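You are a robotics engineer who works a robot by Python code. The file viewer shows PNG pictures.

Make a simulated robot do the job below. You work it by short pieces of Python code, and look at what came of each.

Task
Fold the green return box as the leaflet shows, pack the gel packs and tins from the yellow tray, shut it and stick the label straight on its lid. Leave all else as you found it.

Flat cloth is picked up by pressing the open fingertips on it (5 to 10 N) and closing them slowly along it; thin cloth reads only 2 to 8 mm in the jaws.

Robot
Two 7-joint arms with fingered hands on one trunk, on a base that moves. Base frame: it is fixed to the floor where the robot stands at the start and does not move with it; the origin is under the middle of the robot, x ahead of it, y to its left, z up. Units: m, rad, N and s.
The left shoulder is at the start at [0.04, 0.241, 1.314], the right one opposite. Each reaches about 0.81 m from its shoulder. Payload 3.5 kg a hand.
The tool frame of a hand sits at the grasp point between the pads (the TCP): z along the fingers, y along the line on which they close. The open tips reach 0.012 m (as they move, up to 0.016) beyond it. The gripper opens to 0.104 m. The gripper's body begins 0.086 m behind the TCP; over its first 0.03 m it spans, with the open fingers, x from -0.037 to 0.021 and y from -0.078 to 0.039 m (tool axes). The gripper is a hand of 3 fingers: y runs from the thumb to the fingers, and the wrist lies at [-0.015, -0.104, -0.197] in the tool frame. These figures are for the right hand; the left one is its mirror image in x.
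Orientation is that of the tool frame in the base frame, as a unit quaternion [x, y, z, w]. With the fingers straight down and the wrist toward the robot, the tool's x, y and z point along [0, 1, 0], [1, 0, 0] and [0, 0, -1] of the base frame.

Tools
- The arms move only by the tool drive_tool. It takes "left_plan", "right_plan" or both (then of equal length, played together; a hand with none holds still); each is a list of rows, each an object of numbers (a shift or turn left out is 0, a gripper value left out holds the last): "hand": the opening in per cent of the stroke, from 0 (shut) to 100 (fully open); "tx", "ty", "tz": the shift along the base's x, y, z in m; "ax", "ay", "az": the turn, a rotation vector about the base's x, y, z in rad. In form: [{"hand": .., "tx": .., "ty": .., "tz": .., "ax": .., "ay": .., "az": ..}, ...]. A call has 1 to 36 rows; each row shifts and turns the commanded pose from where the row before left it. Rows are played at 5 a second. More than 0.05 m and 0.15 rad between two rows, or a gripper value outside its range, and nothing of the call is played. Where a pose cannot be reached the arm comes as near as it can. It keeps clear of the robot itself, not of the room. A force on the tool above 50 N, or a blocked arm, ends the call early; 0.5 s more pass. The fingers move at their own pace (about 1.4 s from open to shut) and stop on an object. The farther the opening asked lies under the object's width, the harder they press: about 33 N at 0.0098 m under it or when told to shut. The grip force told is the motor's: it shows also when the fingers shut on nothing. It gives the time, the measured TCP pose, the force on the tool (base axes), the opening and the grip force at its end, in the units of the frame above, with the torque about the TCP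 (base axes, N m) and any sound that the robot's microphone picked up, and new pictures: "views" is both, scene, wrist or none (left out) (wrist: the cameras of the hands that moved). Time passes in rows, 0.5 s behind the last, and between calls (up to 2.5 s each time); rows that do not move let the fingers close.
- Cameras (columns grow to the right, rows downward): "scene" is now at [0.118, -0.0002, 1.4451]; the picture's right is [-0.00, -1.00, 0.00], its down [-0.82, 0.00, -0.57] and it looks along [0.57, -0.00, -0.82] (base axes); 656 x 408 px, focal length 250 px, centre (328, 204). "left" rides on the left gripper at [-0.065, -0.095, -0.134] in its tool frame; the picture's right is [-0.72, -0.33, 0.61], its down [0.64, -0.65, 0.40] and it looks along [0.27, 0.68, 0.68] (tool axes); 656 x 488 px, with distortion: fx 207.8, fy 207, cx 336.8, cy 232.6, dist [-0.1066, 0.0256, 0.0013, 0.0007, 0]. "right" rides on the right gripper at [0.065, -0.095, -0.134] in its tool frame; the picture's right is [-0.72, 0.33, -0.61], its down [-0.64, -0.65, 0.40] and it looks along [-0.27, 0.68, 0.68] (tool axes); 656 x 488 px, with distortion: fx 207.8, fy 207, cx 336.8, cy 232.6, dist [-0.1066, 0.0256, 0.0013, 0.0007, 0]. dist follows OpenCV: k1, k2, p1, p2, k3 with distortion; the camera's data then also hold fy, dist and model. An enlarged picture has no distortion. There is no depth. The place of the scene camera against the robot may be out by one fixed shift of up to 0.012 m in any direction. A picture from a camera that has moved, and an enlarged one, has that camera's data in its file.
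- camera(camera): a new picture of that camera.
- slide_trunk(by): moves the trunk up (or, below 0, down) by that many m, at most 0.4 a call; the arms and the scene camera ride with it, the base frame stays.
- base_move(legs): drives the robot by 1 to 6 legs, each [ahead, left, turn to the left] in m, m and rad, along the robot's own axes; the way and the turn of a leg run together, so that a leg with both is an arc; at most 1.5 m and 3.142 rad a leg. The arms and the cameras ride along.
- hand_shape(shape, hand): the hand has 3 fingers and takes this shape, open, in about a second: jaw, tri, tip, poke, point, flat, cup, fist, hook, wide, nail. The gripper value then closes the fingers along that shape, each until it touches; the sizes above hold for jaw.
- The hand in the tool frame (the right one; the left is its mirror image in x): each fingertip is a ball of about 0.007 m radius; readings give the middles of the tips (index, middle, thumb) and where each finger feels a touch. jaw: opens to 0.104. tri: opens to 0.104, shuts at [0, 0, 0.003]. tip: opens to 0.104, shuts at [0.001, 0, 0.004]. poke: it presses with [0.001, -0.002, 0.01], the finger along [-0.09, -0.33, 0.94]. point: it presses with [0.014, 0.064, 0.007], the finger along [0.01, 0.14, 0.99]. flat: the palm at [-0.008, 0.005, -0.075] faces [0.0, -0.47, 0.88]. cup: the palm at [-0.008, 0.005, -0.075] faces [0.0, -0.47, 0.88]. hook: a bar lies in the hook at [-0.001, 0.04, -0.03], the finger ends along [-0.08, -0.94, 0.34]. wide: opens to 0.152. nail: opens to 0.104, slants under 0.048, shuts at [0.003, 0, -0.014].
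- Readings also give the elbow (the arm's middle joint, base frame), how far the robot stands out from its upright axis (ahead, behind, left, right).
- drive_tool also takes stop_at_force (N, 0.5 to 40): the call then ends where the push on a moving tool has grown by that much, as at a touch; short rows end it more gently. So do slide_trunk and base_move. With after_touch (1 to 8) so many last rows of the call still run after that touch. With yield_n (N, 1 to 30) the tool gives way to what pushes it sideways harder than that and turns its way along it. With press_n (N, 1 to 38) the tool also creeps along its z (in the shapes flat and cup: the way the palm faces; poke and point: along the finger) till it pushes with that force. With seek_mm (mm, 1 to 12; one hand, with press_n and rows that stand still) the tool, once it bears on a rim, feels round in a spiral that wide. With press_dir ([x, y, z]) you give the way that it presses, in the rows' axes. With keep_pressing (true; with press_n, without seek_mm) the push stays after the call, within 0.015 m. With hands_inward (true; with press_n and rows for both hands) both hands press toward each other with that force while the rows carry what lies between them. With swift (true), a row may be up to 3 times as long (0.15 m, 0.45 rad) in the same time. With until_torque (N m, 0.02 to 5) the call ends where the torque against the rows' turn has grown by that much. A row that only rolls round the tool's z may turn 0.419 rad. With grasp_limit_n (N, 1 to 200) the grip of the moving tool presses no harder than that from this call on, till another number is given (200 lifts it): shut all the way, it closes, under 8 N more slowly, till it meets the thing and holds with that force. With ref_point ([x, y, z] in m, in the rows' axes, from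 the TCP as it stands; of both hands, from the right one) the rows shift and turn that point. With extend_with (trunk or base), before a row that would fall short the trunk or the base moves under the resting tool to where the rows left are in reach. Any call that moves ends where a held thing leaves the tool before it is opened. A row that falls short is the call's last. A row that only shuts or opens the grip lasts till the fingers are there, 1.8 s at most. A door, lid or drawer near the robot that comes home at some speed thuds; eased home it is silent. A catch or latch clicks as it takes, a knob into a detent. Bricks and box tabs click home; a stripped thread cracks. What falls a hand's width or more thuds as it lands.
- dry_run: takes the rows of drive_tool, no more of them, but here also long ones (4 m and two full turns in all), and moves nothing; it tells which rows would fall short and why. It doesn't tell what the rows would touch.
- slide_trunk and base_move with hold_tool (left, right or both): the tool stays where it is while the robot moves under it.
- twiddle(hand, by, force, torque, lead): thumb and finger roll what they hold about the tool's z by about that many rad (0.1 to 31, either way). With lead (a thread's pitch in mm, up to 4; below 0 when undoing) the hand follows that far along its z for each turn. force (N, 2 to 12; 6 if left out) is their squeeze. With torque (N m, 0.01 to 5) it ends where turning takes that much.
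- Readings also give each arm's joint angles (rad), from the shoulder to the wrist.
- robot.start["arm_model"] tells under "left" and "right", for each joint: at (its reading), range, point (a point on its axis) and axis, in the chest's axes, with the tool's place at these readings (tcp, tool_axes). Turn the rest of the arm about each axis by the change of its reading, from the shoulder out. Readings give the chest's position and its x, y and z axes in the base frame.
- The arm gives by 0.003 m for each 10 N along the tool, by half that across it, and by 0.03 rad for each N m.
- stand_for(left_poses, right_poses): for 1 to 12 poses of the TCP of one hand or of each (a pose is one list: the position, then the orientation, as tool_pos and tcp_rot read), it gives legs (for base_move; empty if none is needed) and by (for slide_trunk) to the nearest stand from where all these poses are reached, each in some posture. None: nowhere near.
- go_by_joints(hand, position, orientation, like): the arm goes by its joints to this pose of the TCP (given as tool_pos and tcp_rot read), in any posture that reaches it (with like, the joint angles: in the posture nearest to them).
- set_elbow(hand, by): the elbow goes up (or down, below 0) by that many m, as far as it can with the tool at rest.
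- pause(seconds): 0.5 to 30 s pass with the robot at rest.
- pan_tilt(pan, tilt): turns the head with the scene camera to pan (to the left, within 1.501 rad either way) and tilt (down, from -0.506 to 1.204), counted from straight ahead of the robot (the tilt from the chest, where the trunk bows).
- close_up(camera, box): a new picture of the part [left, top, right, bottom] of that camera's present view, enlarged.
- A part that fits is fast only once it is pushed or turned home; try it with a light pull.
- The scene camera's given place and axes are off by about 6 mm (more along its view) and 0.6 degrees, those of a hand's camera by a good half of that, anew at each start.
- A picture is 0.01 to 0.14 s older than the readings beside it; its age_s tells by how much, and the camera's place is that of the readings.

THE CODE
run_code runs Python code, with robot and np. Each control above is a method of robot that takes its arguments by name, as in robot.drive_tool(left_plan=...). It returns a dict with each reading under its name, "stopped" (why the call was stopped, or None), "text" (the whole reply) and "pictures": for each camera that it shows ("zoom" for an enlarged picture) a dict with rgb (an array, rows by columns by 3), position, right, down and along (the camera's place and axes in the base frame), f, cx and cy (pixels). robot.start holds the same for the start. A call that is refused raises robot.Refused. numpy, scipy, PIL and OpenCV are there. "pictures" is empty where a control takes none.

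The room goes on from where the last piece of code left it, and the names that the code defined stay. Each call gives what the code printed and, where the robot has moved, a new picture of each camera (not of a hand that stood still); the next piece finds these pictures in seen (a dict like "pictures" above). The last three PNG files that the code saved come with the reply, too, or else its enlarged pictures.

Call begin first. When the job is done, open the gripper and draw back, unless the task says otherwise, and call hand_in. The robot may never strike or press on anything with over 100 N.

Request:
begin()

```text
The code runs in /workdir/runs/start0.
time: 0.0
left_tool_pos: [0.3933, 0.1172, 1.0603]
left_tcp_rot: [0.707, 0.707, 0.0, 0.0]
left_force: [1.1, 1.1, -0.8]
left_wrist_torque: [-0.02, 0.01, 0.0]
left_width: 0.104
left_grasp_force: 0.1
left_shape: jaw
left_fingertips: [[-0.0057, 0.0582, 0.0031], [0.0112, 0.0587, 0.0047], [0.0001, -0.0585, 0.0022]]
left_joint angles: [0.305, -0.086, -0.405, 2.358, -0.25, -2.007, 0.241]
left_elbow: [0.1406, 0.2048, 1.0296]
right_tool_pos: [0.3886, -0.2486, 1.0222]
right_tcp_rot: [0.707, 0.707, 0.0, 0.0]
right_force: [0.4, 0.2, 0.2]
right_wrist_torque: [-0.02, -0.03, 0.0]
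right_width: 0.1037
right_grasp_force: 0.1
right_shape: jaw
right_fingertips: [[0.0055, 0.0575, 0.003], [-0.0106, 0.0592, 0.0038], [-0.0006, -0.0589, 0.002]]
right_joint angles: [0.129, 0.374, -0.08, 2.403, 0.271, -1.772, 0.332]
right_elbow: [0.0902, -0.3488, 1.0343]
trunk travel left (down, up): [-0.41, 0.344]
robot x, y, heading: [0.0022, 0.0025, 0.002]
stands out: [0.468, 0.24, 0.298, 0.412]
chest position: [0.02, -0.0013, 1.3162]
chest axes: [[0.9984, 0.0, -0.0566], [0.0, 1.0, 0.0], [0.0566, 0.0, 0.9984]]
head pan, tilt: [-0.002, 0.969]
at 0 s; pictures: scene, right, left
```

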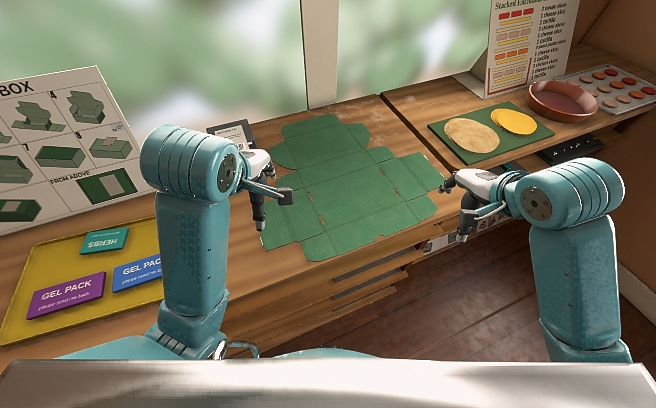

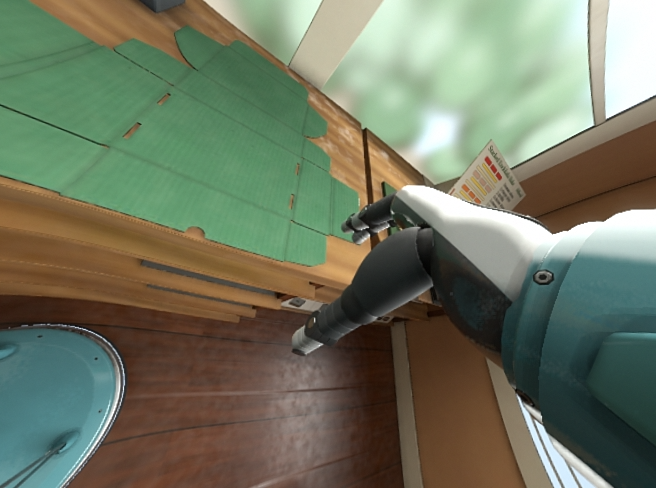

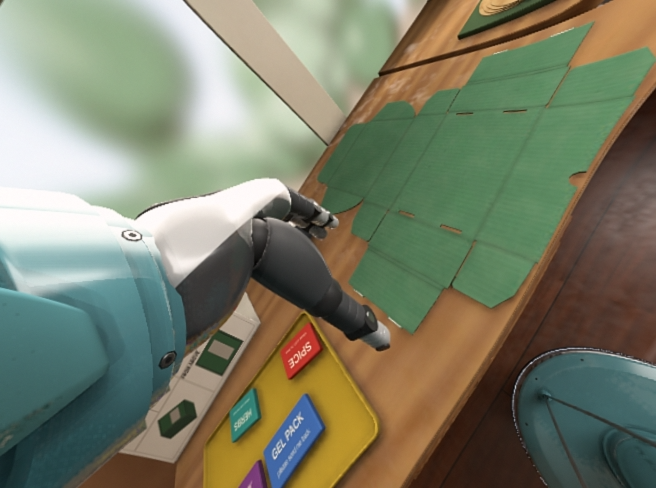

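```python
print(robot.start.keys())
for k,v in robot.start['pictures'].items():
    print(k,{a:b for a,b in v.items() if a!='rgb'})
r=robot.close_up(camera='scene',box=[0,50,170,240])
r=robot.close_up(camera='scene',box=[230,90,470,280])
print(r['text'])
print(robot.start['arm_model'])
```

```text
dict_keys(['stopped', 'text', 'time', 'left_tool_pos', 'left_tcp_rot', 'left_force', 'left_wrist_torque', 'left_width', 'left_grasp_force', 'left_shape', 'left_fingertips', 'left_joint angles', 'left_elbow', 'right_tool_pos', 'right_tcp_rot', 'right_force', 'right_wrist_torque', 'right_width', 'right_grasp_force', 'right_shape', 'right_fingertips', 'right_joint angles', 'right_elbow', 'trunk travel left (down, up)', 'robot x, y, heading', 'stands out', 'chest position', 'chest axes', 'head pan, tilt', 'pictures', 'arm_model'])
scene {'position': array([ 1.1800e-01, -2.0000e-04,  1.4451e+00]), 'right': array([-0.0022, -1.    ,  0.    ]), 'down': array([-0.8243,  0.0019, -0.5662]), 'along': array([ 0.5662, -0.0013, -0.8243]), 'f': 250.2, 'cx': 328.0, 'cy': 204.0, 'age_s': 0.021}
right {'position': array([ 0.2928, -0.1852,  1.1566]), 'right': array([ 0.3266, -0.719 ,  0.6135]), 'down': array([-0.6521, -0.6414, -0.4044]), 'along': array([ 0.6842, -0.268 , -0.6783]), 'f': 207.8, 'cx': 336.8, 'cy': 232.6, 'fy': 207.0, 'dist': array([-0.1066,  0.0256,  0.0013,  0.0007,  0.    ]), 'model': 'radial', 'age_s': 0.033}
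left {'position': array([0.297 , 0.0535, 1.1942]), 'right': array([-0.3277, -0.7179, -0.6142]), 'down': array([-0.6522,  0.6422, -0.4027]), 'along': array([ 0.6835,  0.2686, -0.6787]), 'f': 207.8, 'cx': 336.8, 'cy': 232.6, 'fy': 207.0, 'dist': array([-0.1066,  0.0256,  0.0013,  0.0007,  0.    ]), 'model': 'radial', 'age_s': 0.028}
2.15 times; it has an f, cx and cy of its own
{'left': {'at': [0.30596, -0.08552, -0.40404, 2.35811, -0.25011, -2.00713, 0.24051], 'range': [[-1.15192, 2.96706], [-0.40143, 2.56563], [-2.56563, 2.56563], [0.03491, 2.51327], [-2.86234, 2.86234], [-2.00713, 2.00713], [-3.00197, 3.00197]], 'point': [[0.02, 0.1735, 0.0], [0.02, 0.2405, 0.0], [0.0472, 0.2328, -0.086], [0.1354, 0.2035, -0.2777], [0.1947, 0.1746, -0.2112], [0.2702, 0.1337, -0.0425], [0.3058, 0.1337, -0.0845]], 'axis': [[0.0, -1.0, 0.0], [0.9535, 0.0, 0.3012], [-0.3001, 0.0854, 0.9501], [-0.3986, -0.9161, -0.0436], [-0.399, 0.216, -0.8911], [-0.1818, -0.9712, -0.154], [-0.646, -0.0001, 0.7634]], 'slides': [False, False, False, False, False, False, False], 'tcp': [0.3857, 0.1186, -0.2336], 'tool_axes': [[-0.0001, 1.0, 0.0001], [0.9984, 0.0001, 0.0565], [0.0565, 0.0001, -0.9984]]}, 'right': {'at': [0.12985, 0.3735, -0.08029, 2.40332, 0.27105, -1.77081, 0.33231], 'range': [[-1.15192, 2.96706], [-0.40143, 2.56563], [-2.56563, 2.56563], [0.03491, 2.51327], [-2.86234, 2.86234], [-2.00713, 2.00713], [-3.00197, 3.00197]], 'point': [[0.02, -0.1735, 0.0], [0.02, -0.2405, 0.0], [0.0309, -0.2735, -0.0835], [0.0849, -0.3484, -0.2756], [0.1598, -0.3254, -0.2245], [0.2694, -0.2648, -0.0825], [0.3049, -0.2647, -0.1244]], 'axis': [[0.0, -1.0, 0.0], [-0.9916, 0.0, -0.1295], [0.1205, -0.3649, -0.9232], [0.0325, -0.928, 0.3711], [0.5786, 0.3202, 0.7501], [0.2496, -0.9451, 0.2109], [0.646, 0.0002, -0.7633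]], 'slides': [False, False, False, False, False, False, False], 'tcp': [0.3848, -0.2496, -0.2735], 'tool_axes': [[-0.0006, 1.0, -0.0002], [0.9984, 0.0006, 0.0565], [0.0565, -0.0001, -0.9984]]}}
at 0 s; pictures: 002_zoom.png, 003_zoom.png
```

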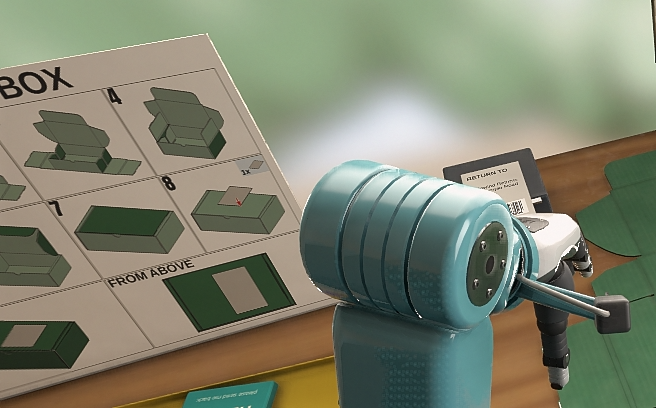

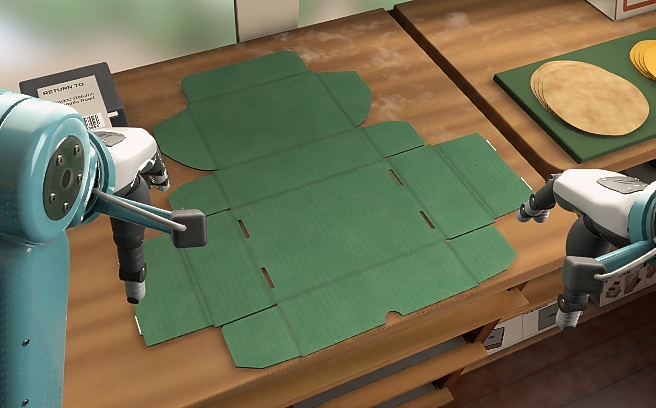

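```python
r=robot.pan_tilt(pan=0.9,tilt=0.7)
print(r['text'])
```

```text
time: 1.6
left_tool_pos: [0.3933, 0.1172, 1.0603]
left_tcp_rot: [0.707, 0.707, 0.0, 0.0]
left_force: [-0.9, -0.6, 0.4]
left_wrist_torque: [0.01, 0.01, 0.0]
left_width: 0.104
left_grasp_force: 0.1
left_shape: jaw
left_fingertips: [[-0.0057, 0.0582, 0.0031], [0.0112, 0.0587, 0.0047], [0.0001, -0.0585, 0.0022]]
left_joint angles: [0.305, -0.086, -0.405, 2.358, -0.25, -2.007, 0.241]
left_elbow: [0.1406, 0.2048, 1.0296]
right_tool_pos: [0.3886, -0.2486, 1.0222]
right_tcp_rot: [0.707, 0.707, 0.0, 0.0]
right_force: [-0.2, -0.6, 0.3]
right_wrist_torque: [0.01, 0.02, -0.02]
right_width: 0.1037
right_grasp_force: 0.1
right_shape: jaw
right_fingertips: [[0.0055, 0.0575, 0.003], [-0.0106, 0.0592, 0.0038], [-0.0006, -0.0589, 0.002]]
right_joint angles: [0.129, 0.374, -0.08, 2.403, 0.271, -1.772, 0.332]
right_elbow: [0.0902, -0.3488, 1.0343]
trunk travel left (down, up): [-0.41, 0.344]
robot x, y, heading: [0.0022, 0.0025, 0.002]
stands out: [0.468, 0.24, 0.298, 0.412]
chest position: [0.02, -0.0013, 1.3162]
chest axes: [[0.9984, 0.0, -0.0566], [0.0, 1.0, 0.0], [0.0566, 0.0, 0.9984]]
head pan, tilt: [0.901, 0.7]
at 2 s; pictures: scene
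```

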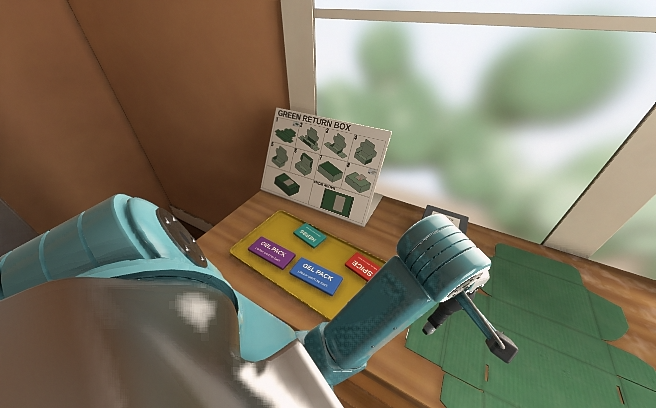

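```python
from PIL import Image
def save(p,name,scale=1):
    im=Image.fromarray(p['rgb'] if isinstance(p,dict) else p)
    if scale!=1: im=im.resize((int(im.width*scale),int(im.height*scale)),Image.LANCZOS)
    im.save(name)
def zoom(cam,box,name=None,scale=1.5):
    r=robot.close_up(camera=cam,box=[int(b) for b in box])
    p=r['pictures']['zoom']
    if name: save(p,name,scale)
    return p
z=zoom('scene',[250,100,400,235],'a.png',2)
z=zoom('scene',[262,108,330,178],'b.png',2)
z=zoom('scene',[315,125,390,200],'c.png',2)
```

```text
at 2 s; pictures: a.png, b.png, c.png
```

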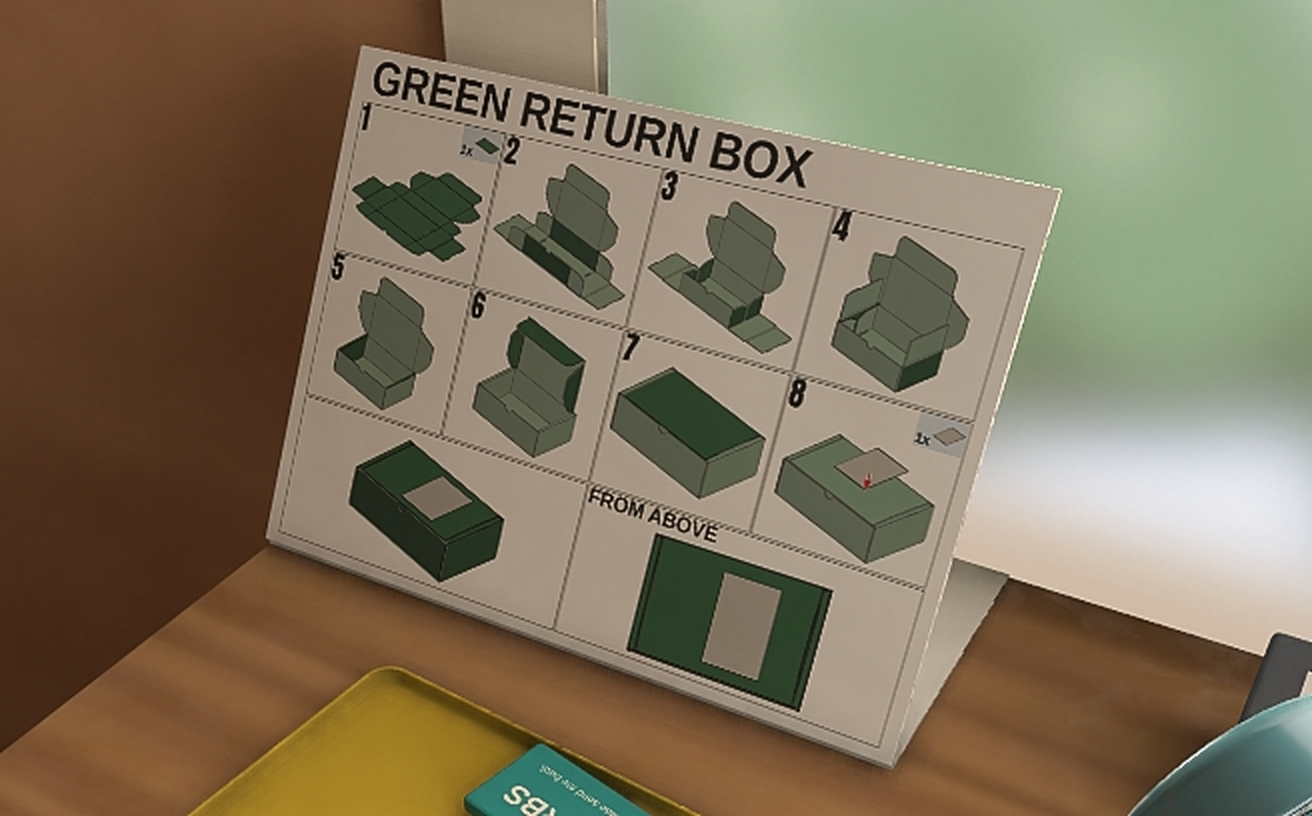

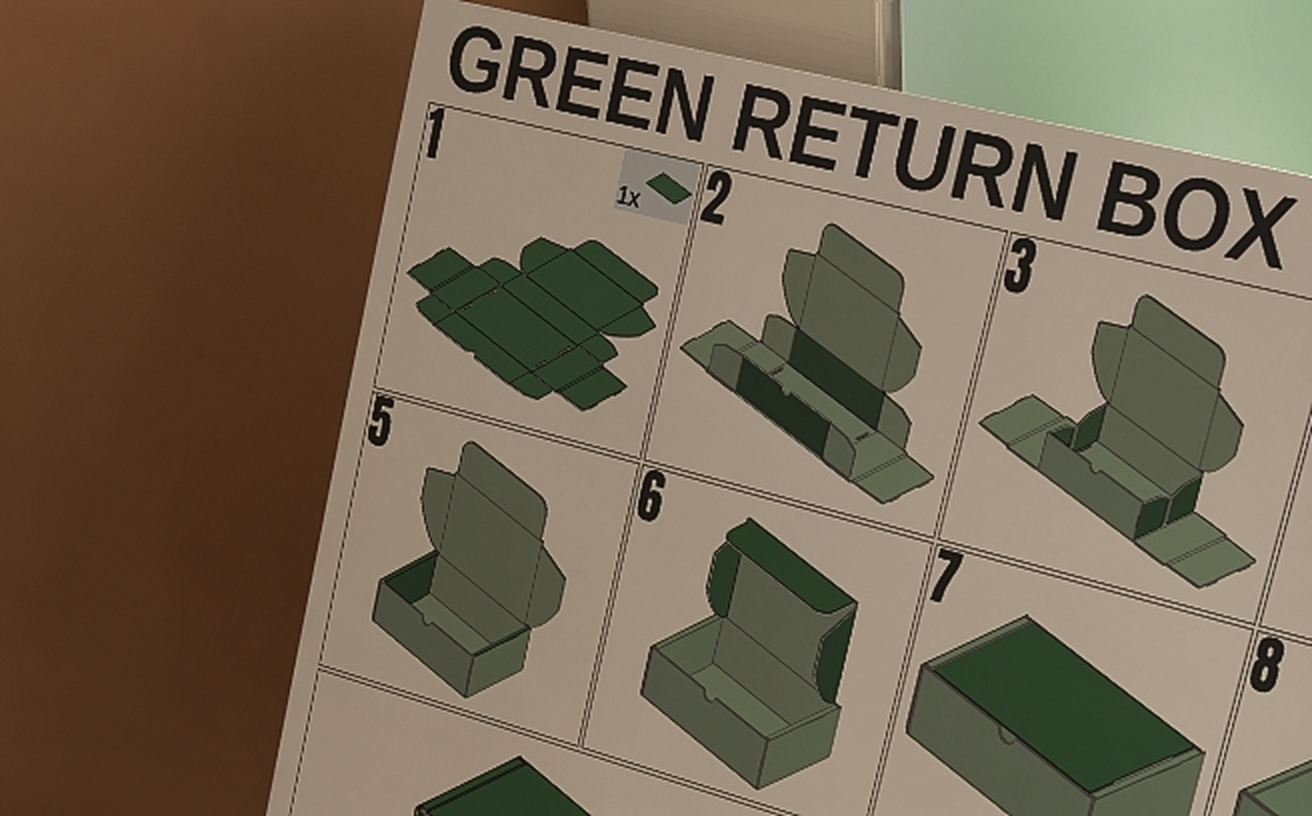

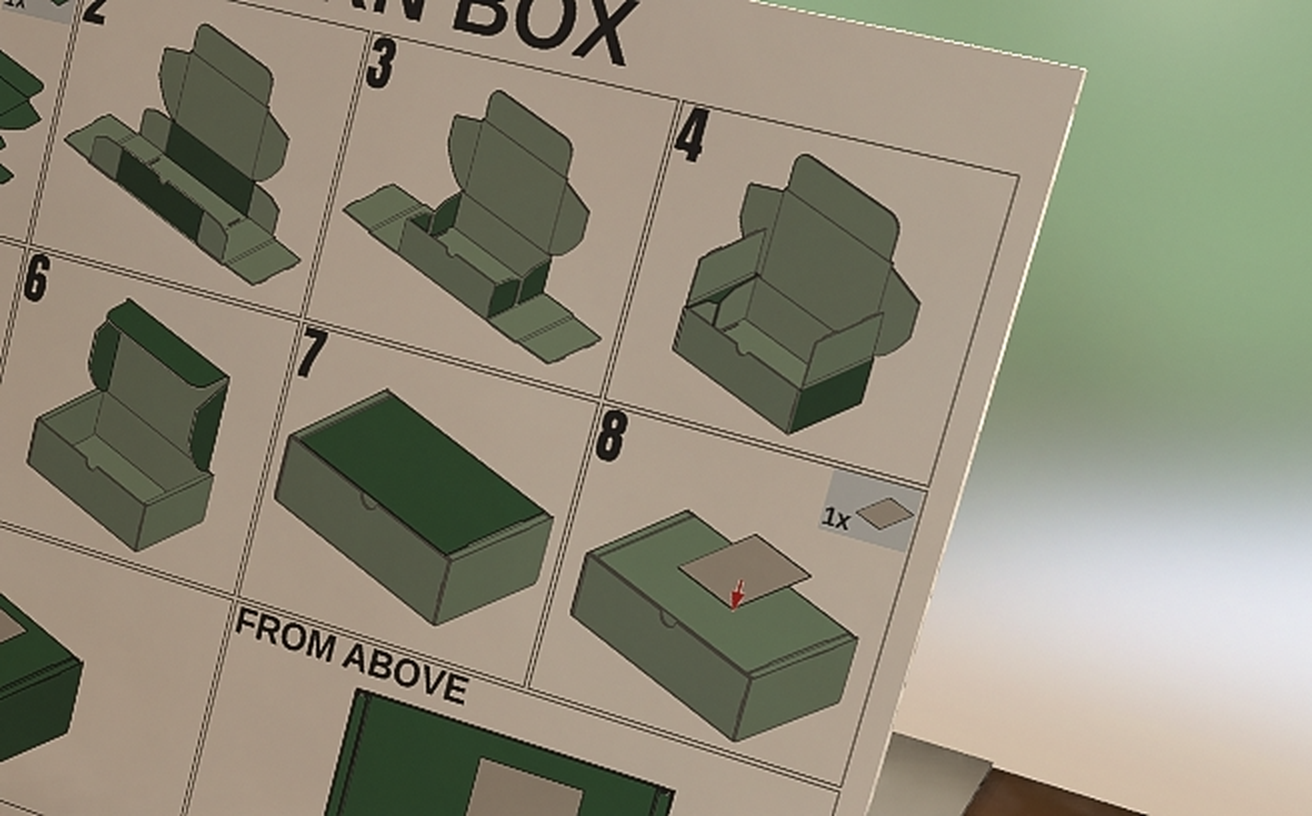

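```python
z=zoom('scene',[305,175,375,228],'a.png',2)
z=zoom('scene',[225,200,400,330],'b.png',2)
z=zoom('scene',[400,190,500,260],'c.png',1.5)
```

```text
at 2 s; pictures: a.png, b.png, c.png
```

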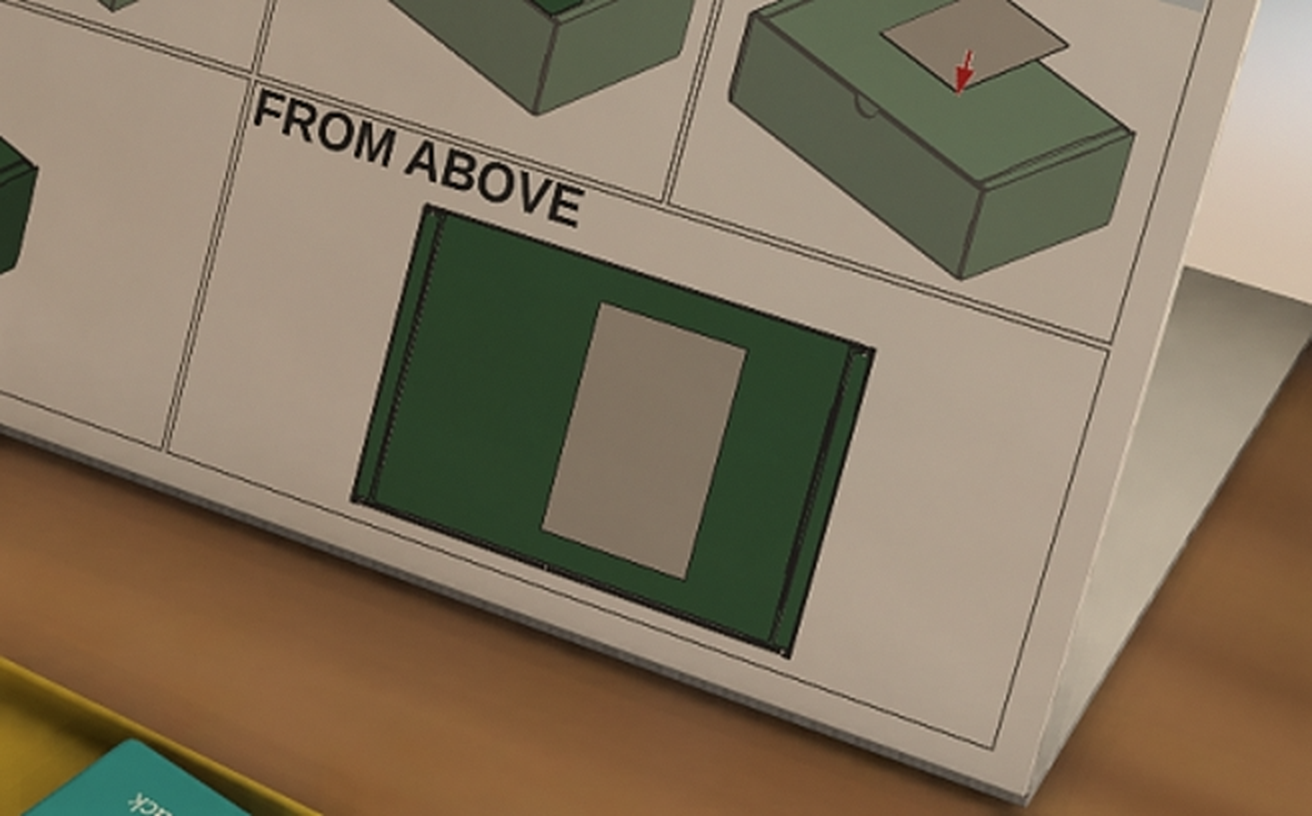

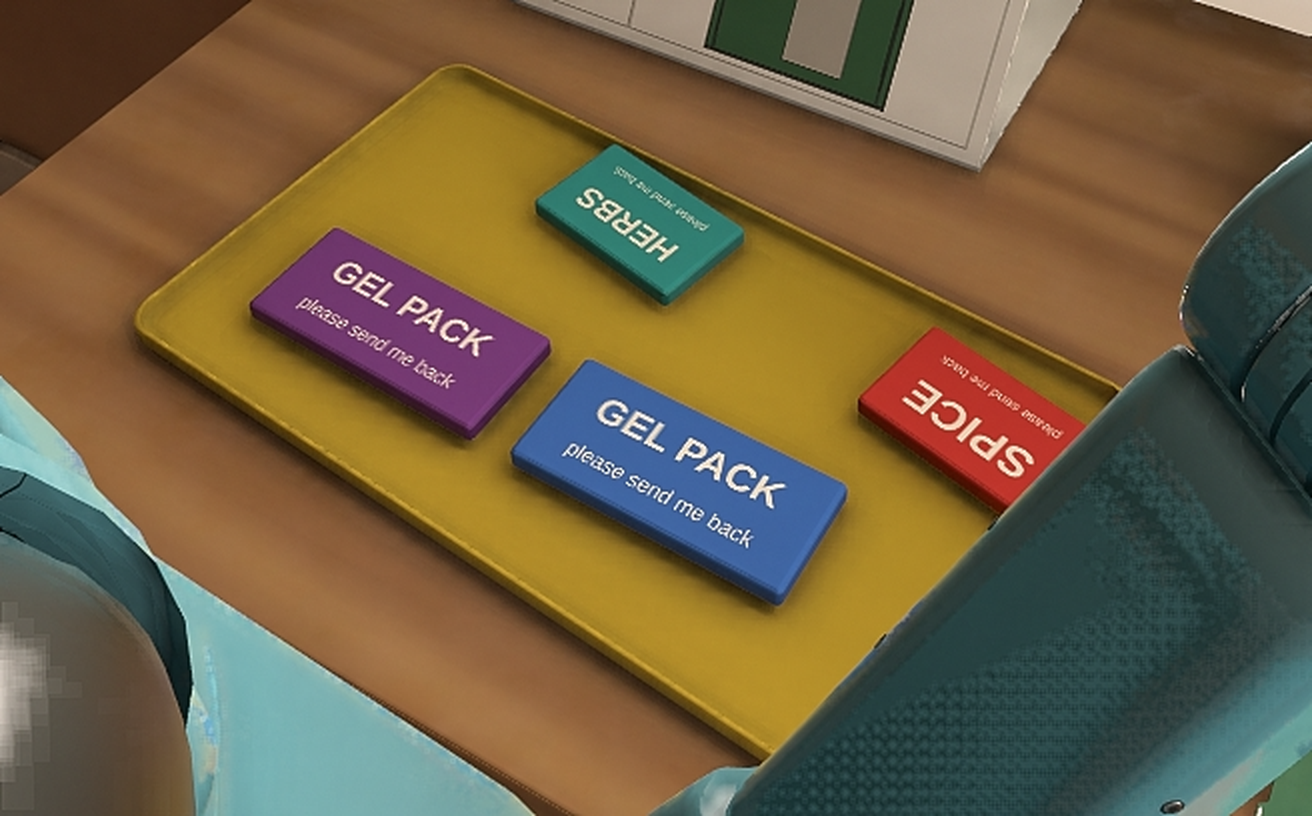

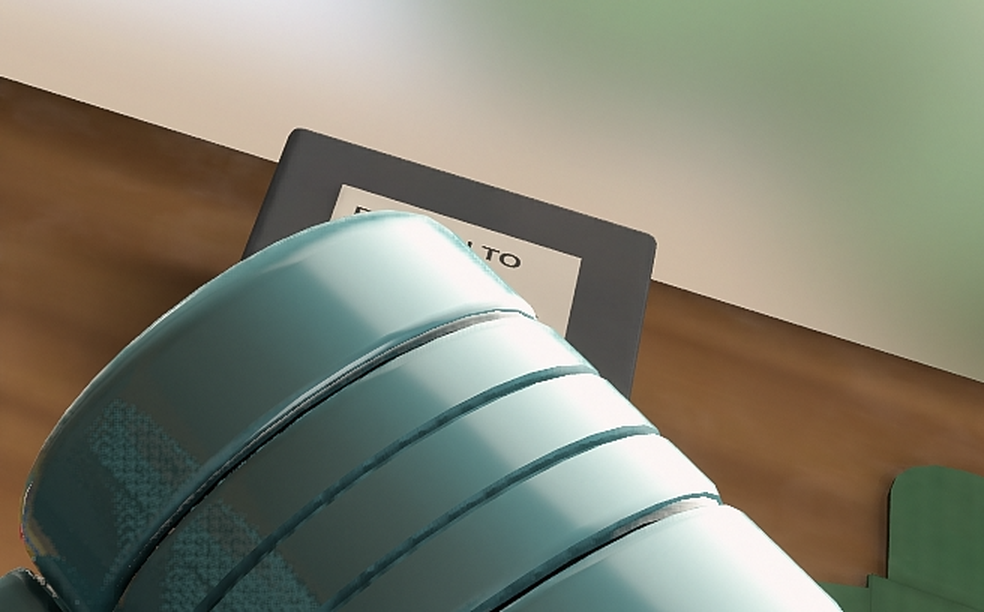

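```python
import cv2
from scipy.spatial.transform import Rotation as Rot
np.set_printoptions(precision=4,suppress=True,linewidth=160)
def ray(p,u,v):
    if 'dist' in p and p.get('dist') is not None:
        K=np.array([[p['f'],0,p['cx']],[0,p.get('fy',p['f']),p['cy']],[0,0,1.]])
        xy=cv2.undistortPointsIter(np.array([[[u,v]]],float),K,np.array(p['dist'],float),None,None,(cv2.TERM_CRITERIA_COUNT|cv2.TERM_CRITERIA_EPS,100,1e-9))[0,0]
    else:
        xy=np.array([(u-p['cx'])/p['f'],(v-p['cy'])/p['f']])
    d=np.array(p['along'])+xy[0]*np.array(p['right'])+xy[1]*np.array(p['down'])
    return np.array(p['position'],float),d/np.linalg.norm(d)
def onz(p,u,v,z):
    o,d=ray(p,u,v); return o+d*(z-o[2])/d[2]
def proj(p,P):
    P=np.atleast_2d(np.array(P,float))-p['position']
    x=P@p['right'];y=P@p['down'];z=P@p['along']
    x=x/z;y=y/z
    if 'dist' in p and p.get('dist') is not None:
        k1,k2,p1,p2,k3=p['dist'];r2=x*x+y*y
        f=1+k1*r2+k2*r2*r2
        x,y=x*f+2*p1*x*y+p2*(r2+2*x*x),y*f+p1*(r2+2*y*y)+2*p2*x*y
    return np.stack([p['f']*x+p['cx'],p.get('fy',p['f'])*y+p['cy']],1)
def tri(obs):
    A=np.zeros((3,3));b=np.zeros(3);rs=[]
    for p,u,v in obs:
        o,d=ray(p,u,v);M=np.eye(3)-np.outer(d,d);A+=M;b+=M@o;rs.append((o,d))
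    X=np.linalg.solve(A,b)
    return X,[round(float(np.linalg.norm(np.cross(X-o,d))),4) for o,d in rs]
S=robot.start['pictures']
for k in S: save(S[k],f'start_{k}.png',2)
print(tri([(S['scene'],379.5,236.5),(S['right'],196,234),(S['left'],577,179)]))
```

```text
(array([ 0.3954, -0.1286,  0.9005]), [0.003, 0.0016, 0.0017])
at 2 s; pictures: start_scene.png, start_right.png, start_left.png
```

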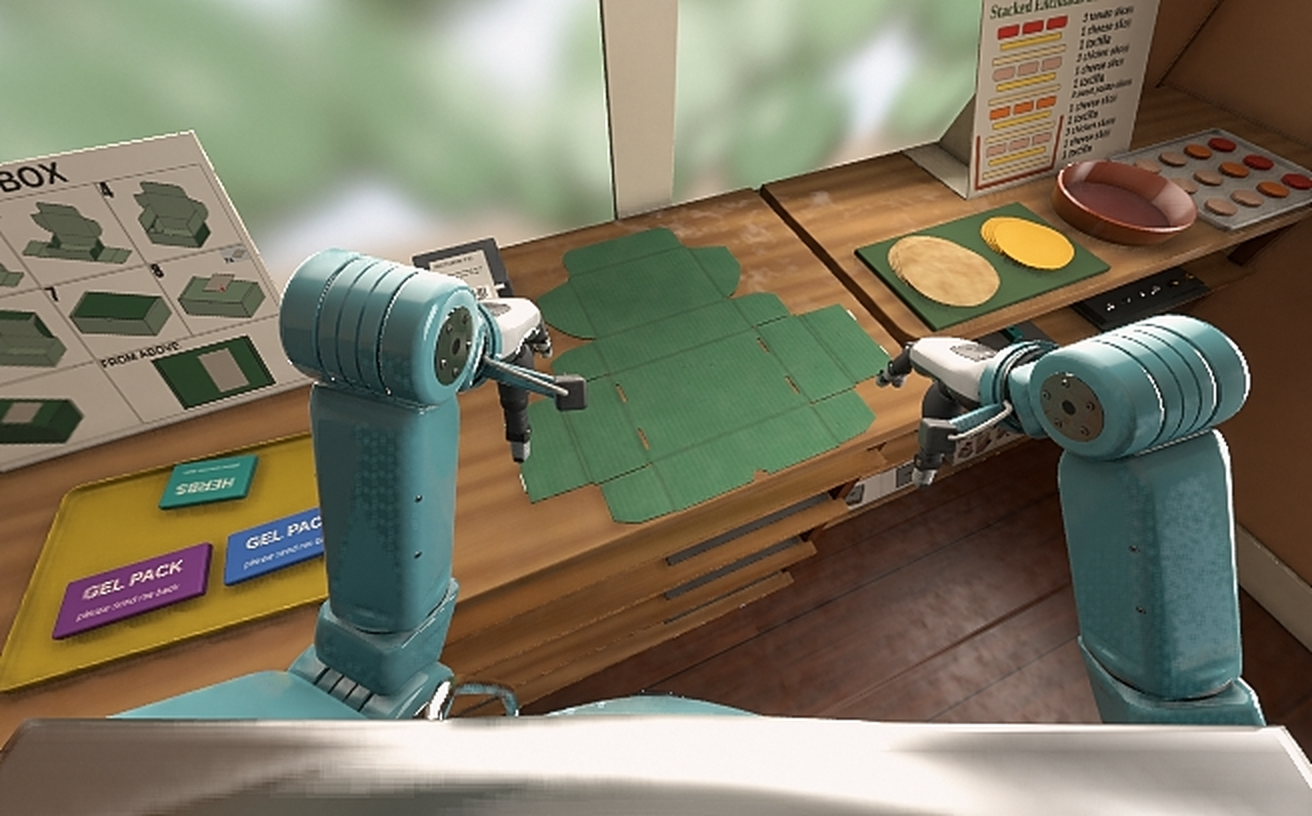

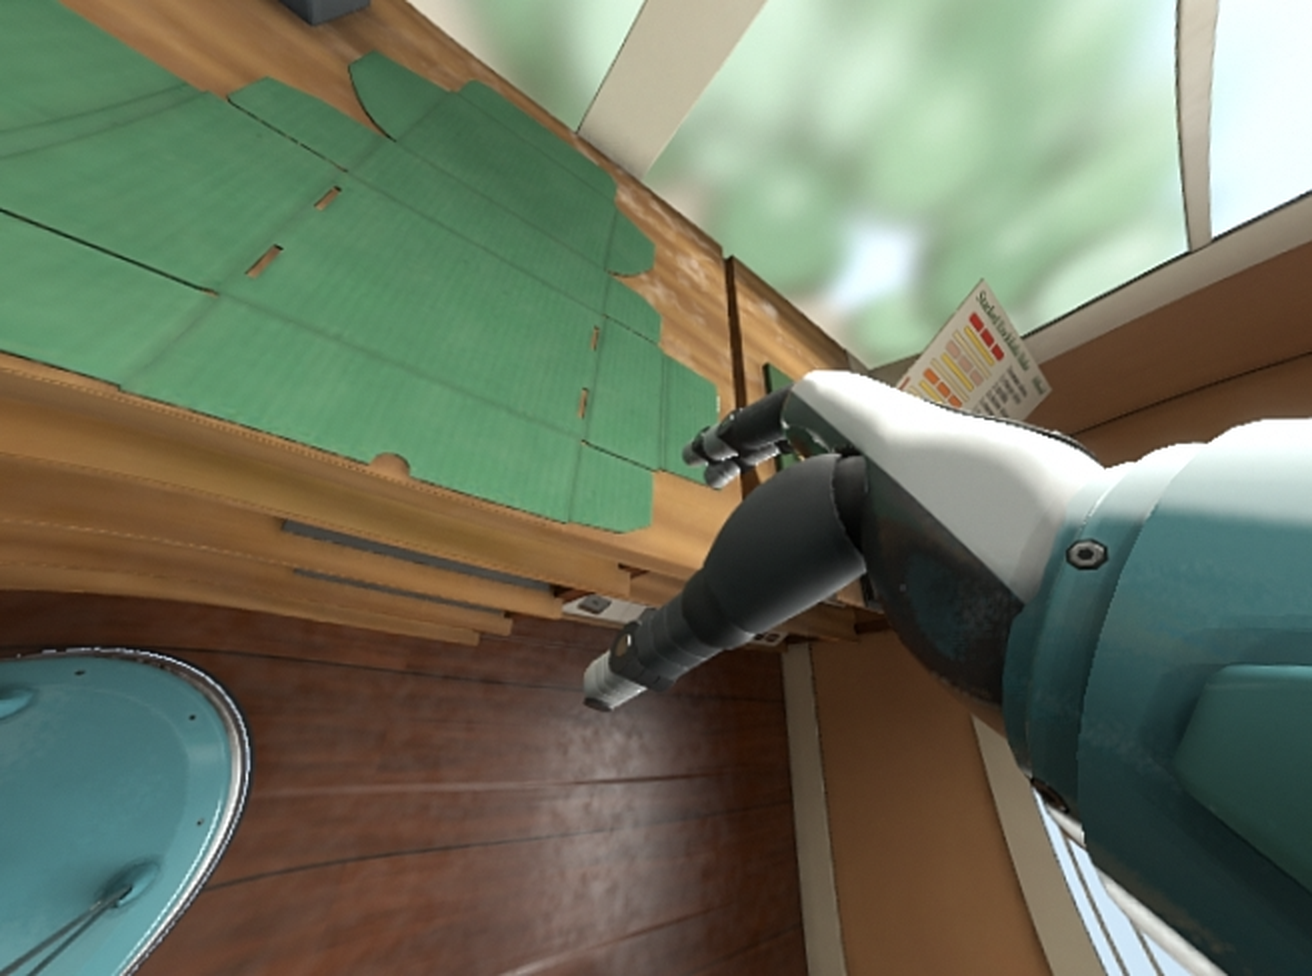

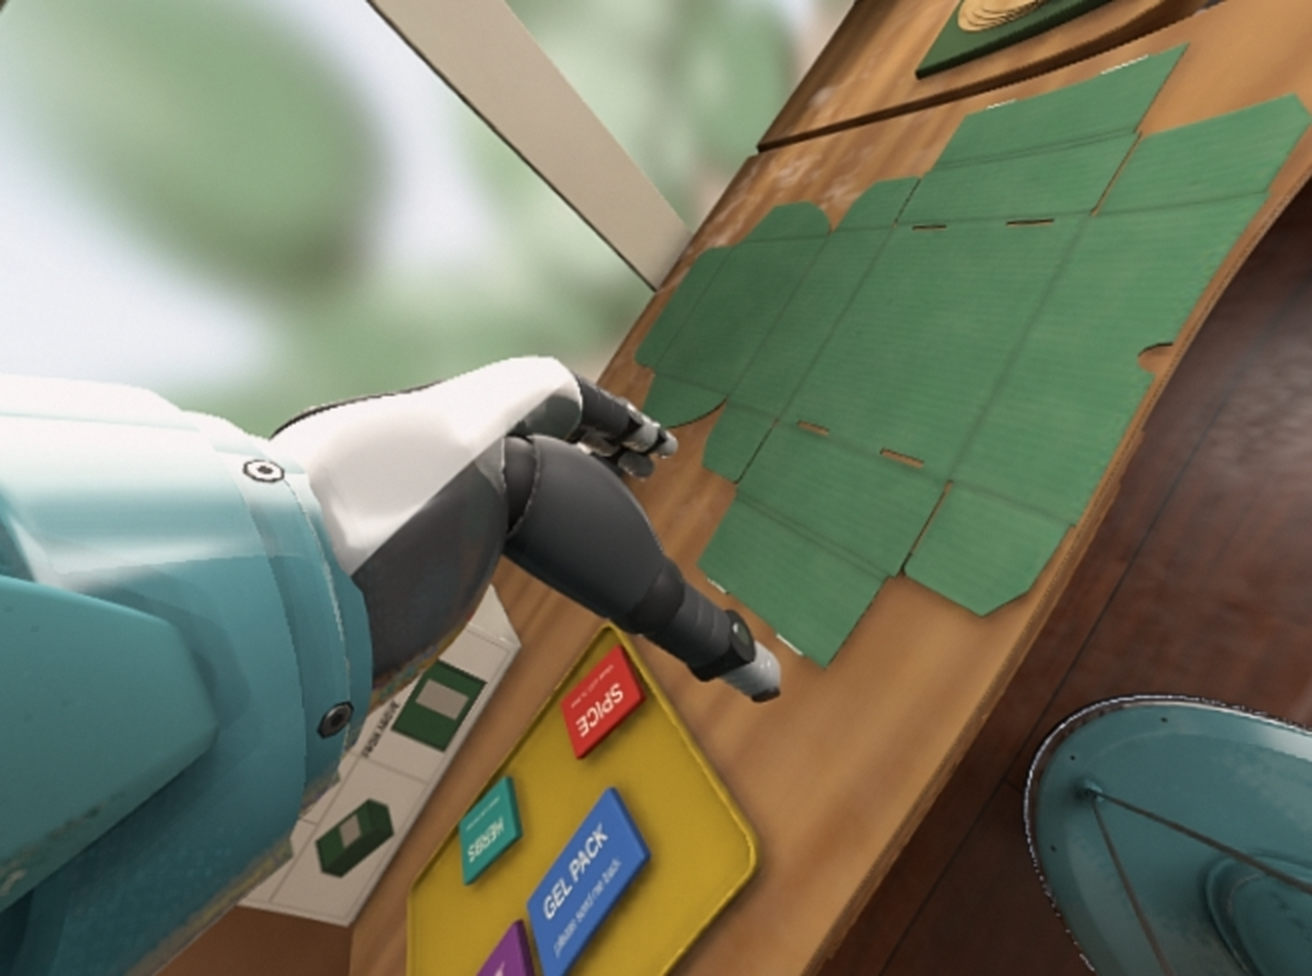

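```python
def ortho(p,z,x0,x1,y0,y1,res=0.001,T=None,grid=0.05,name=None,label=True):
    # picture: up = +x, left = +y ; T=(origin xy, heading) of a local frame
    H=int(round((x1-x0)/res));W=int(round((y1-y0)/res))
    xs=x1-(np.arange(H)+.5)*res; ys=y1-(np.arange(W)+.5)*res
    X,Y=np.meshgrid(xs,ys,indexing='ij')
    if T is not None:
        c,s=np.cos(T[2]),np.sin(T[2]); X,Y=T[0]+c*X-s*Y,T[1]+s*X+c*Y
    P=np.stack([X.ravel(),Y.ravel(),np.full(X.size,z)],1)
    uv=proj(p,P)
    bad=((P-p['position'])@p['along'])<0.01
    uv[bad]=-10
    uv=uv.reshape(H,W,2).astype(np.float32)
    im=cv2.remap(np.ascontiguousarray(p['rgb']),uv[...,0]-.5,uv[...,1]-.5,cv2.INTER_CUBIC)
    if grid:
        ov=im.copy()
        for x in np.arange(np.ceil(x0/grid),np.floor(x1/grid)+1)*grid:
            r=int(round((x1-x)/res));cv2.line(ov,(0,r),(W,r),(255,255,255),1)
        for y in np.arange(np.ceil(y0/grid),np.floor(y1/grid)+1)*grid:
            c=int(round((y1-y)/res));cv2.line(ov,(c,0),(c,H),(255,255,255),1)
        im=cv2.addWeighted(im,.75,ov,.25,0)
        for x in np.arange(np.ceil(x0/grid),np.floor(x1/grid)+1)*grid:
            r=int(round((x1-x)/res));cv2.putText(im,f'{x:.2f}',(2,r-2),0,.4,(255,255,0),1)
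        for y in np.arange(np.ceil(y0/grid),np.floor(y1/grid)+1)*grid:
            c=int(round((y1-y)/res));cv2.putText(im,f'{y:.2f}',(c+2,12),0,.4,(255,255,0),1)
    if name: Image.fromarray(im).save(name)
    return im
ortho(S['scene'],0.9,0.0,1.1,-0.6,0.8,res=0.0012,grid=0.1,name='a.png');
ortho(S['left'],0.9,0.0,1.1,-0.6,0.8,res=0.0012,grid=0.1,name='b.png');
```

```text
at 2 s; pictures: a.png, b.png
```

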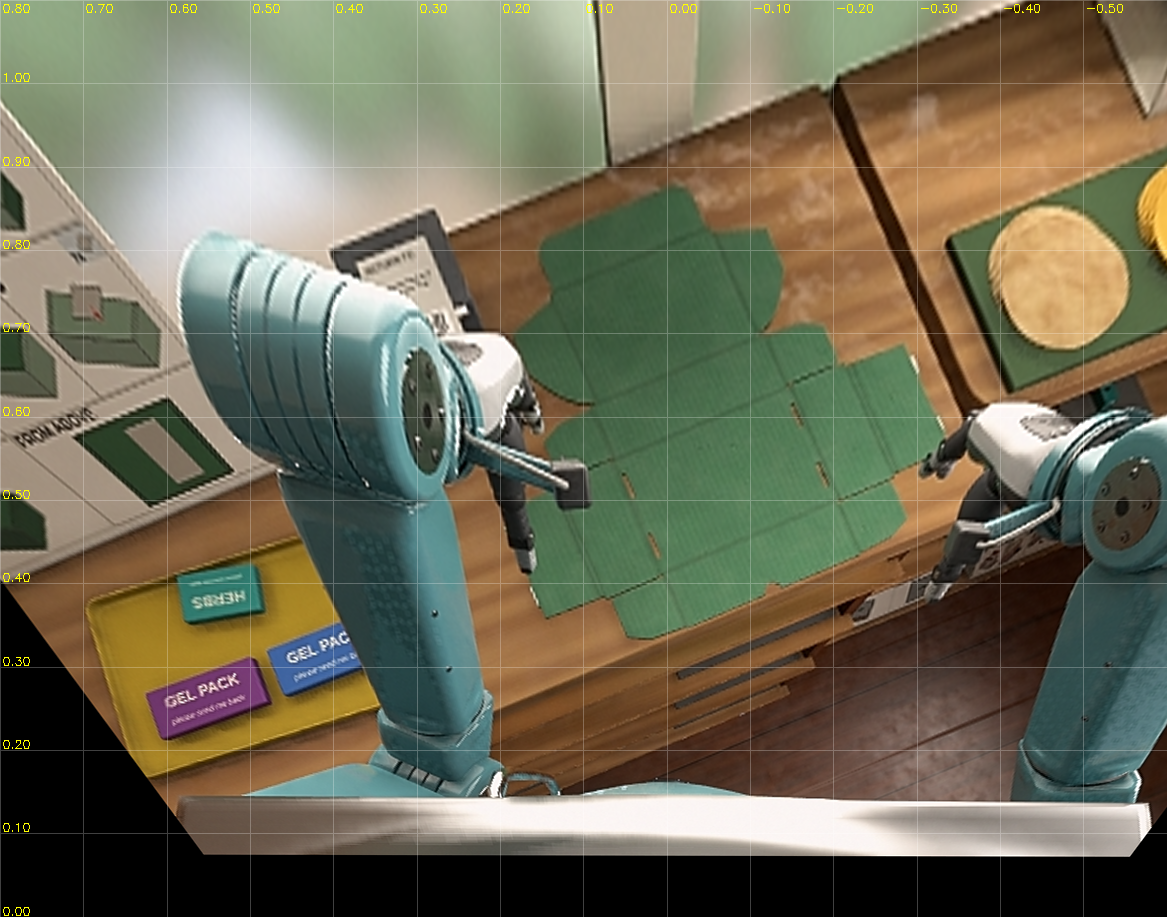

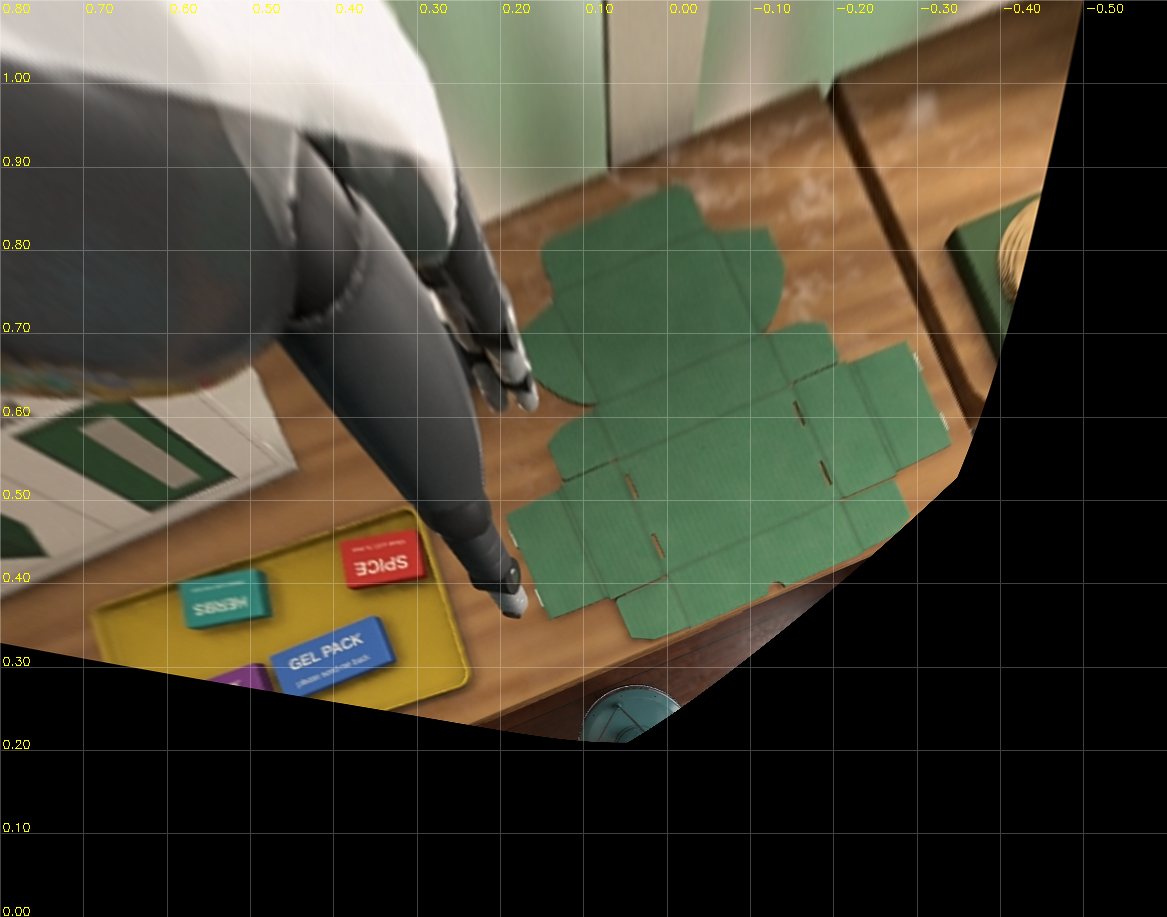

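```python
r=robot.pan_tilt(pan=-1.2,tilt=0.9); save(r['pictures']['scene'],'a.png')
r=robot.pan_tilt(pan=0.2,tilt=0.2); save(r['pictures']['scene'],'b.png')
r=robot.pan_tilt(pan=0.0,tilt=0.97)
print(r['text'][-400:])
```

```text
0.0589, 0.002]]
right_joint angles: [0.129, 0.374, -0.08, 2.403, 0.271, -1.772, 0.332]
right_elbow: [0.0902, -0.3488, 1.0343]
trunk travel left (down, up): [-0.41, 0.344]
robot x, y, heading: [0.0022, 0.0025, 0.002]
stands out: [0.468, 0.24, 0.298, 0.412]
chest position: [0.02, -0.0013, 1.3162]
chest axes: [[0.9984, 0.0, -0.0566], [0.0, 1.0, 0.0], [0.0566, 0.0, 0.9984]]
head pan, tilt: [0.0, 0.97]
at 7 s; pictures: scene, a.png, b.png
```

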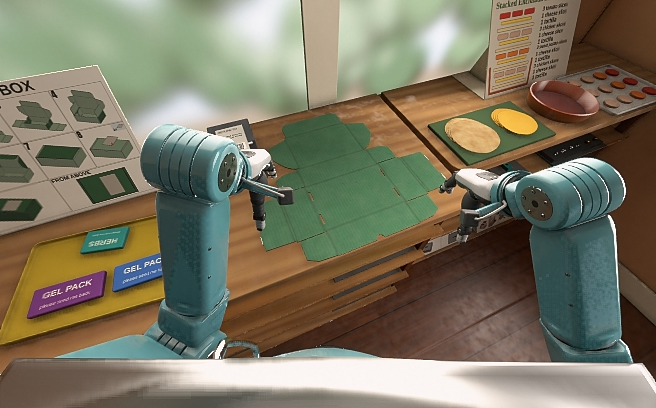

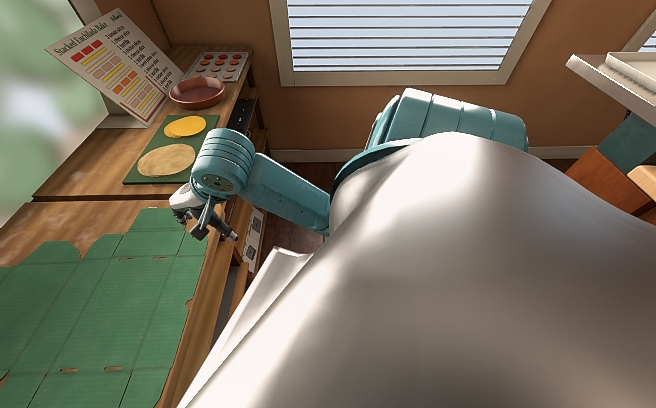

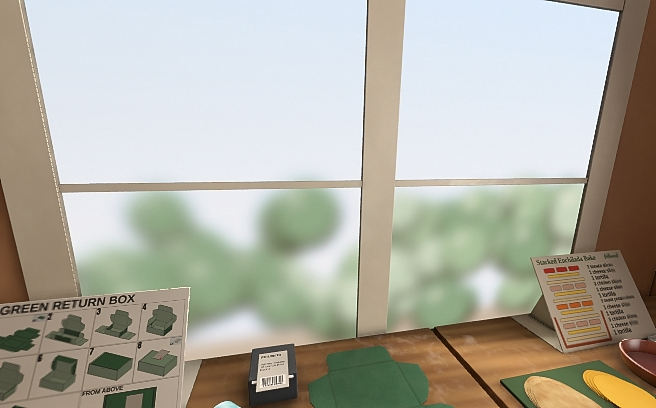

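```python
ST={'r':r}
def upd(r):
    ST['r']=r; return r
def pose(h,r=None):
    r=r or ST['r']
    return np.array(r[h+'_tool_pos'],float),Rot.from_quat(r[h+'_tcp_rot'])
def brief(r=None,hands=('left','right')):
    r=r or ST['r']
    if r.get('stopped'): print('STOPPED:',r['stopped'])
    for h in hands:
        print(h,'pos',np.array(r[h+'_tool_pos']),'F',r[h+'_force'],'w',r[h+'_width'],'gf',r[h+'_grasp_force'],r[h+'_shape'],'q',r[h+'_joint angles'])
    known=('time','left_','right_','trunk travel','robot x','stands out','chest ','head pan')
    for l in r['text'].split('\n'):
        if not l.startswith(known) or 'touch' in l or 'mean' in l: print('  >',l)
r=upd(robot.drive_tool(left_plan=[{'tz':0.02,'ty':0.03}]*4,right_plan=[{'tz':0.03}]*4))
brief()
th=0.42
c=np.array([0.525,-0.075]);tgt=c-0.47*np.array([np.cos(th),np.sin(th)])
loc=np.array([[np.cos(th),np.sin(th)],[-np.sin(th),np.cos(th)]])@(tgt-np.array([0.0022,0.0025]))
print(tgt,loc)
r=upd(robot.base_move(legs=[[0,0,th],[float(loc[0]),float(loc[1]),0]]))
print(r['text'])
```

```text
left pos [0.3935 0.1229 1.0635] F [0.0, 0.7, -0.1] w 0.104 gf 0.0 jaw q [0.298, -0.113, -0.37, 2.367, -0.267, -2.007, 0.19]
right pos [ 0.3903 -0.251   1.049 ] F [-0.1, -0.1, 0.0] w 0.1037 gf 0.0 jaw q [0.216, 0.375, -0.065, 2.435, 0.314, -1.885, 0.342]
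  > left hand out of reach, approached as far as the arm can: row 1 (row 1: the arm would meet the robot's body; short by 0.029 m and 0.0 rad)
  > left joints allow a turn about the tool's z of: [4.363, 0.0]
  > right joints allow a turn about the tool's z of: [0.175, -4.189]
[ 0.0958 -0.2666] [-0.0242 -0.2839]
time: 11.6
left_tool_pos: [0.4036, -0.0015, 1.0639]
left_tcp_rot: [0.548, 0.837, 0.0, 0.0]
left_force: [0.0, 0.3, 0.4]
left_wrist_torque: [0.03, 0.0, -0.01]
left_width: 0.104
left_grasp_force: 0.1
left_shape: jaw
left_fingertips: [[-0.0057, 0.0582, 0.0031], [0.0112, 0.0587, 0.0047], [0.0001, -0.0585, 0.0022]]
left_joint angles: [0.3, -0.113, -0.372, 2.367, -0.267, -2.009, 0.19]
left_elbow: [0.1416, -0.0372, 1.032]
right_tool_pos: [0.5492, -0.3459, 1.0489]
right_tcp_rot: [0.548, 0.837, 0.0, 0.0]
right_force: [-0.2, -0.7, 0.4]
right_wrist_torque: [0.01, 0.02, 0.0]
right_width: 0.1037
right_grasp_force: 0.1
right_shape: jaw
right_fingertips: [[0.0055, 0.0575, 0.003], [-0.0106, 0.0592, 0.0038], [-0.0006, -0.0589, 0.002]]
right_joint angles: [0.216, 0.375, -0.068, 2.436, 0.312, -1.887, 0.342]
right_elbow: [0.3378, -0.5467, 1.0429]
trunk travel left (down, up): [-0.41, 0.344]
robot x, y, heading: [0.0962, -0.2718, 0.412]
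stands out: [0.468, 0.24, 0.298, 0.413]
chest position: [0.1124, -0.263, 1.317]
chest axes: [[0.9148, 0.4, -0.0563], [-0.4006, 0.9163, 0.0004], [0.0518, 0.0222, 0.9984]]
head pan, tilt: [0.0, 0.97]
at 12 s; pictures: scene, right, left
```

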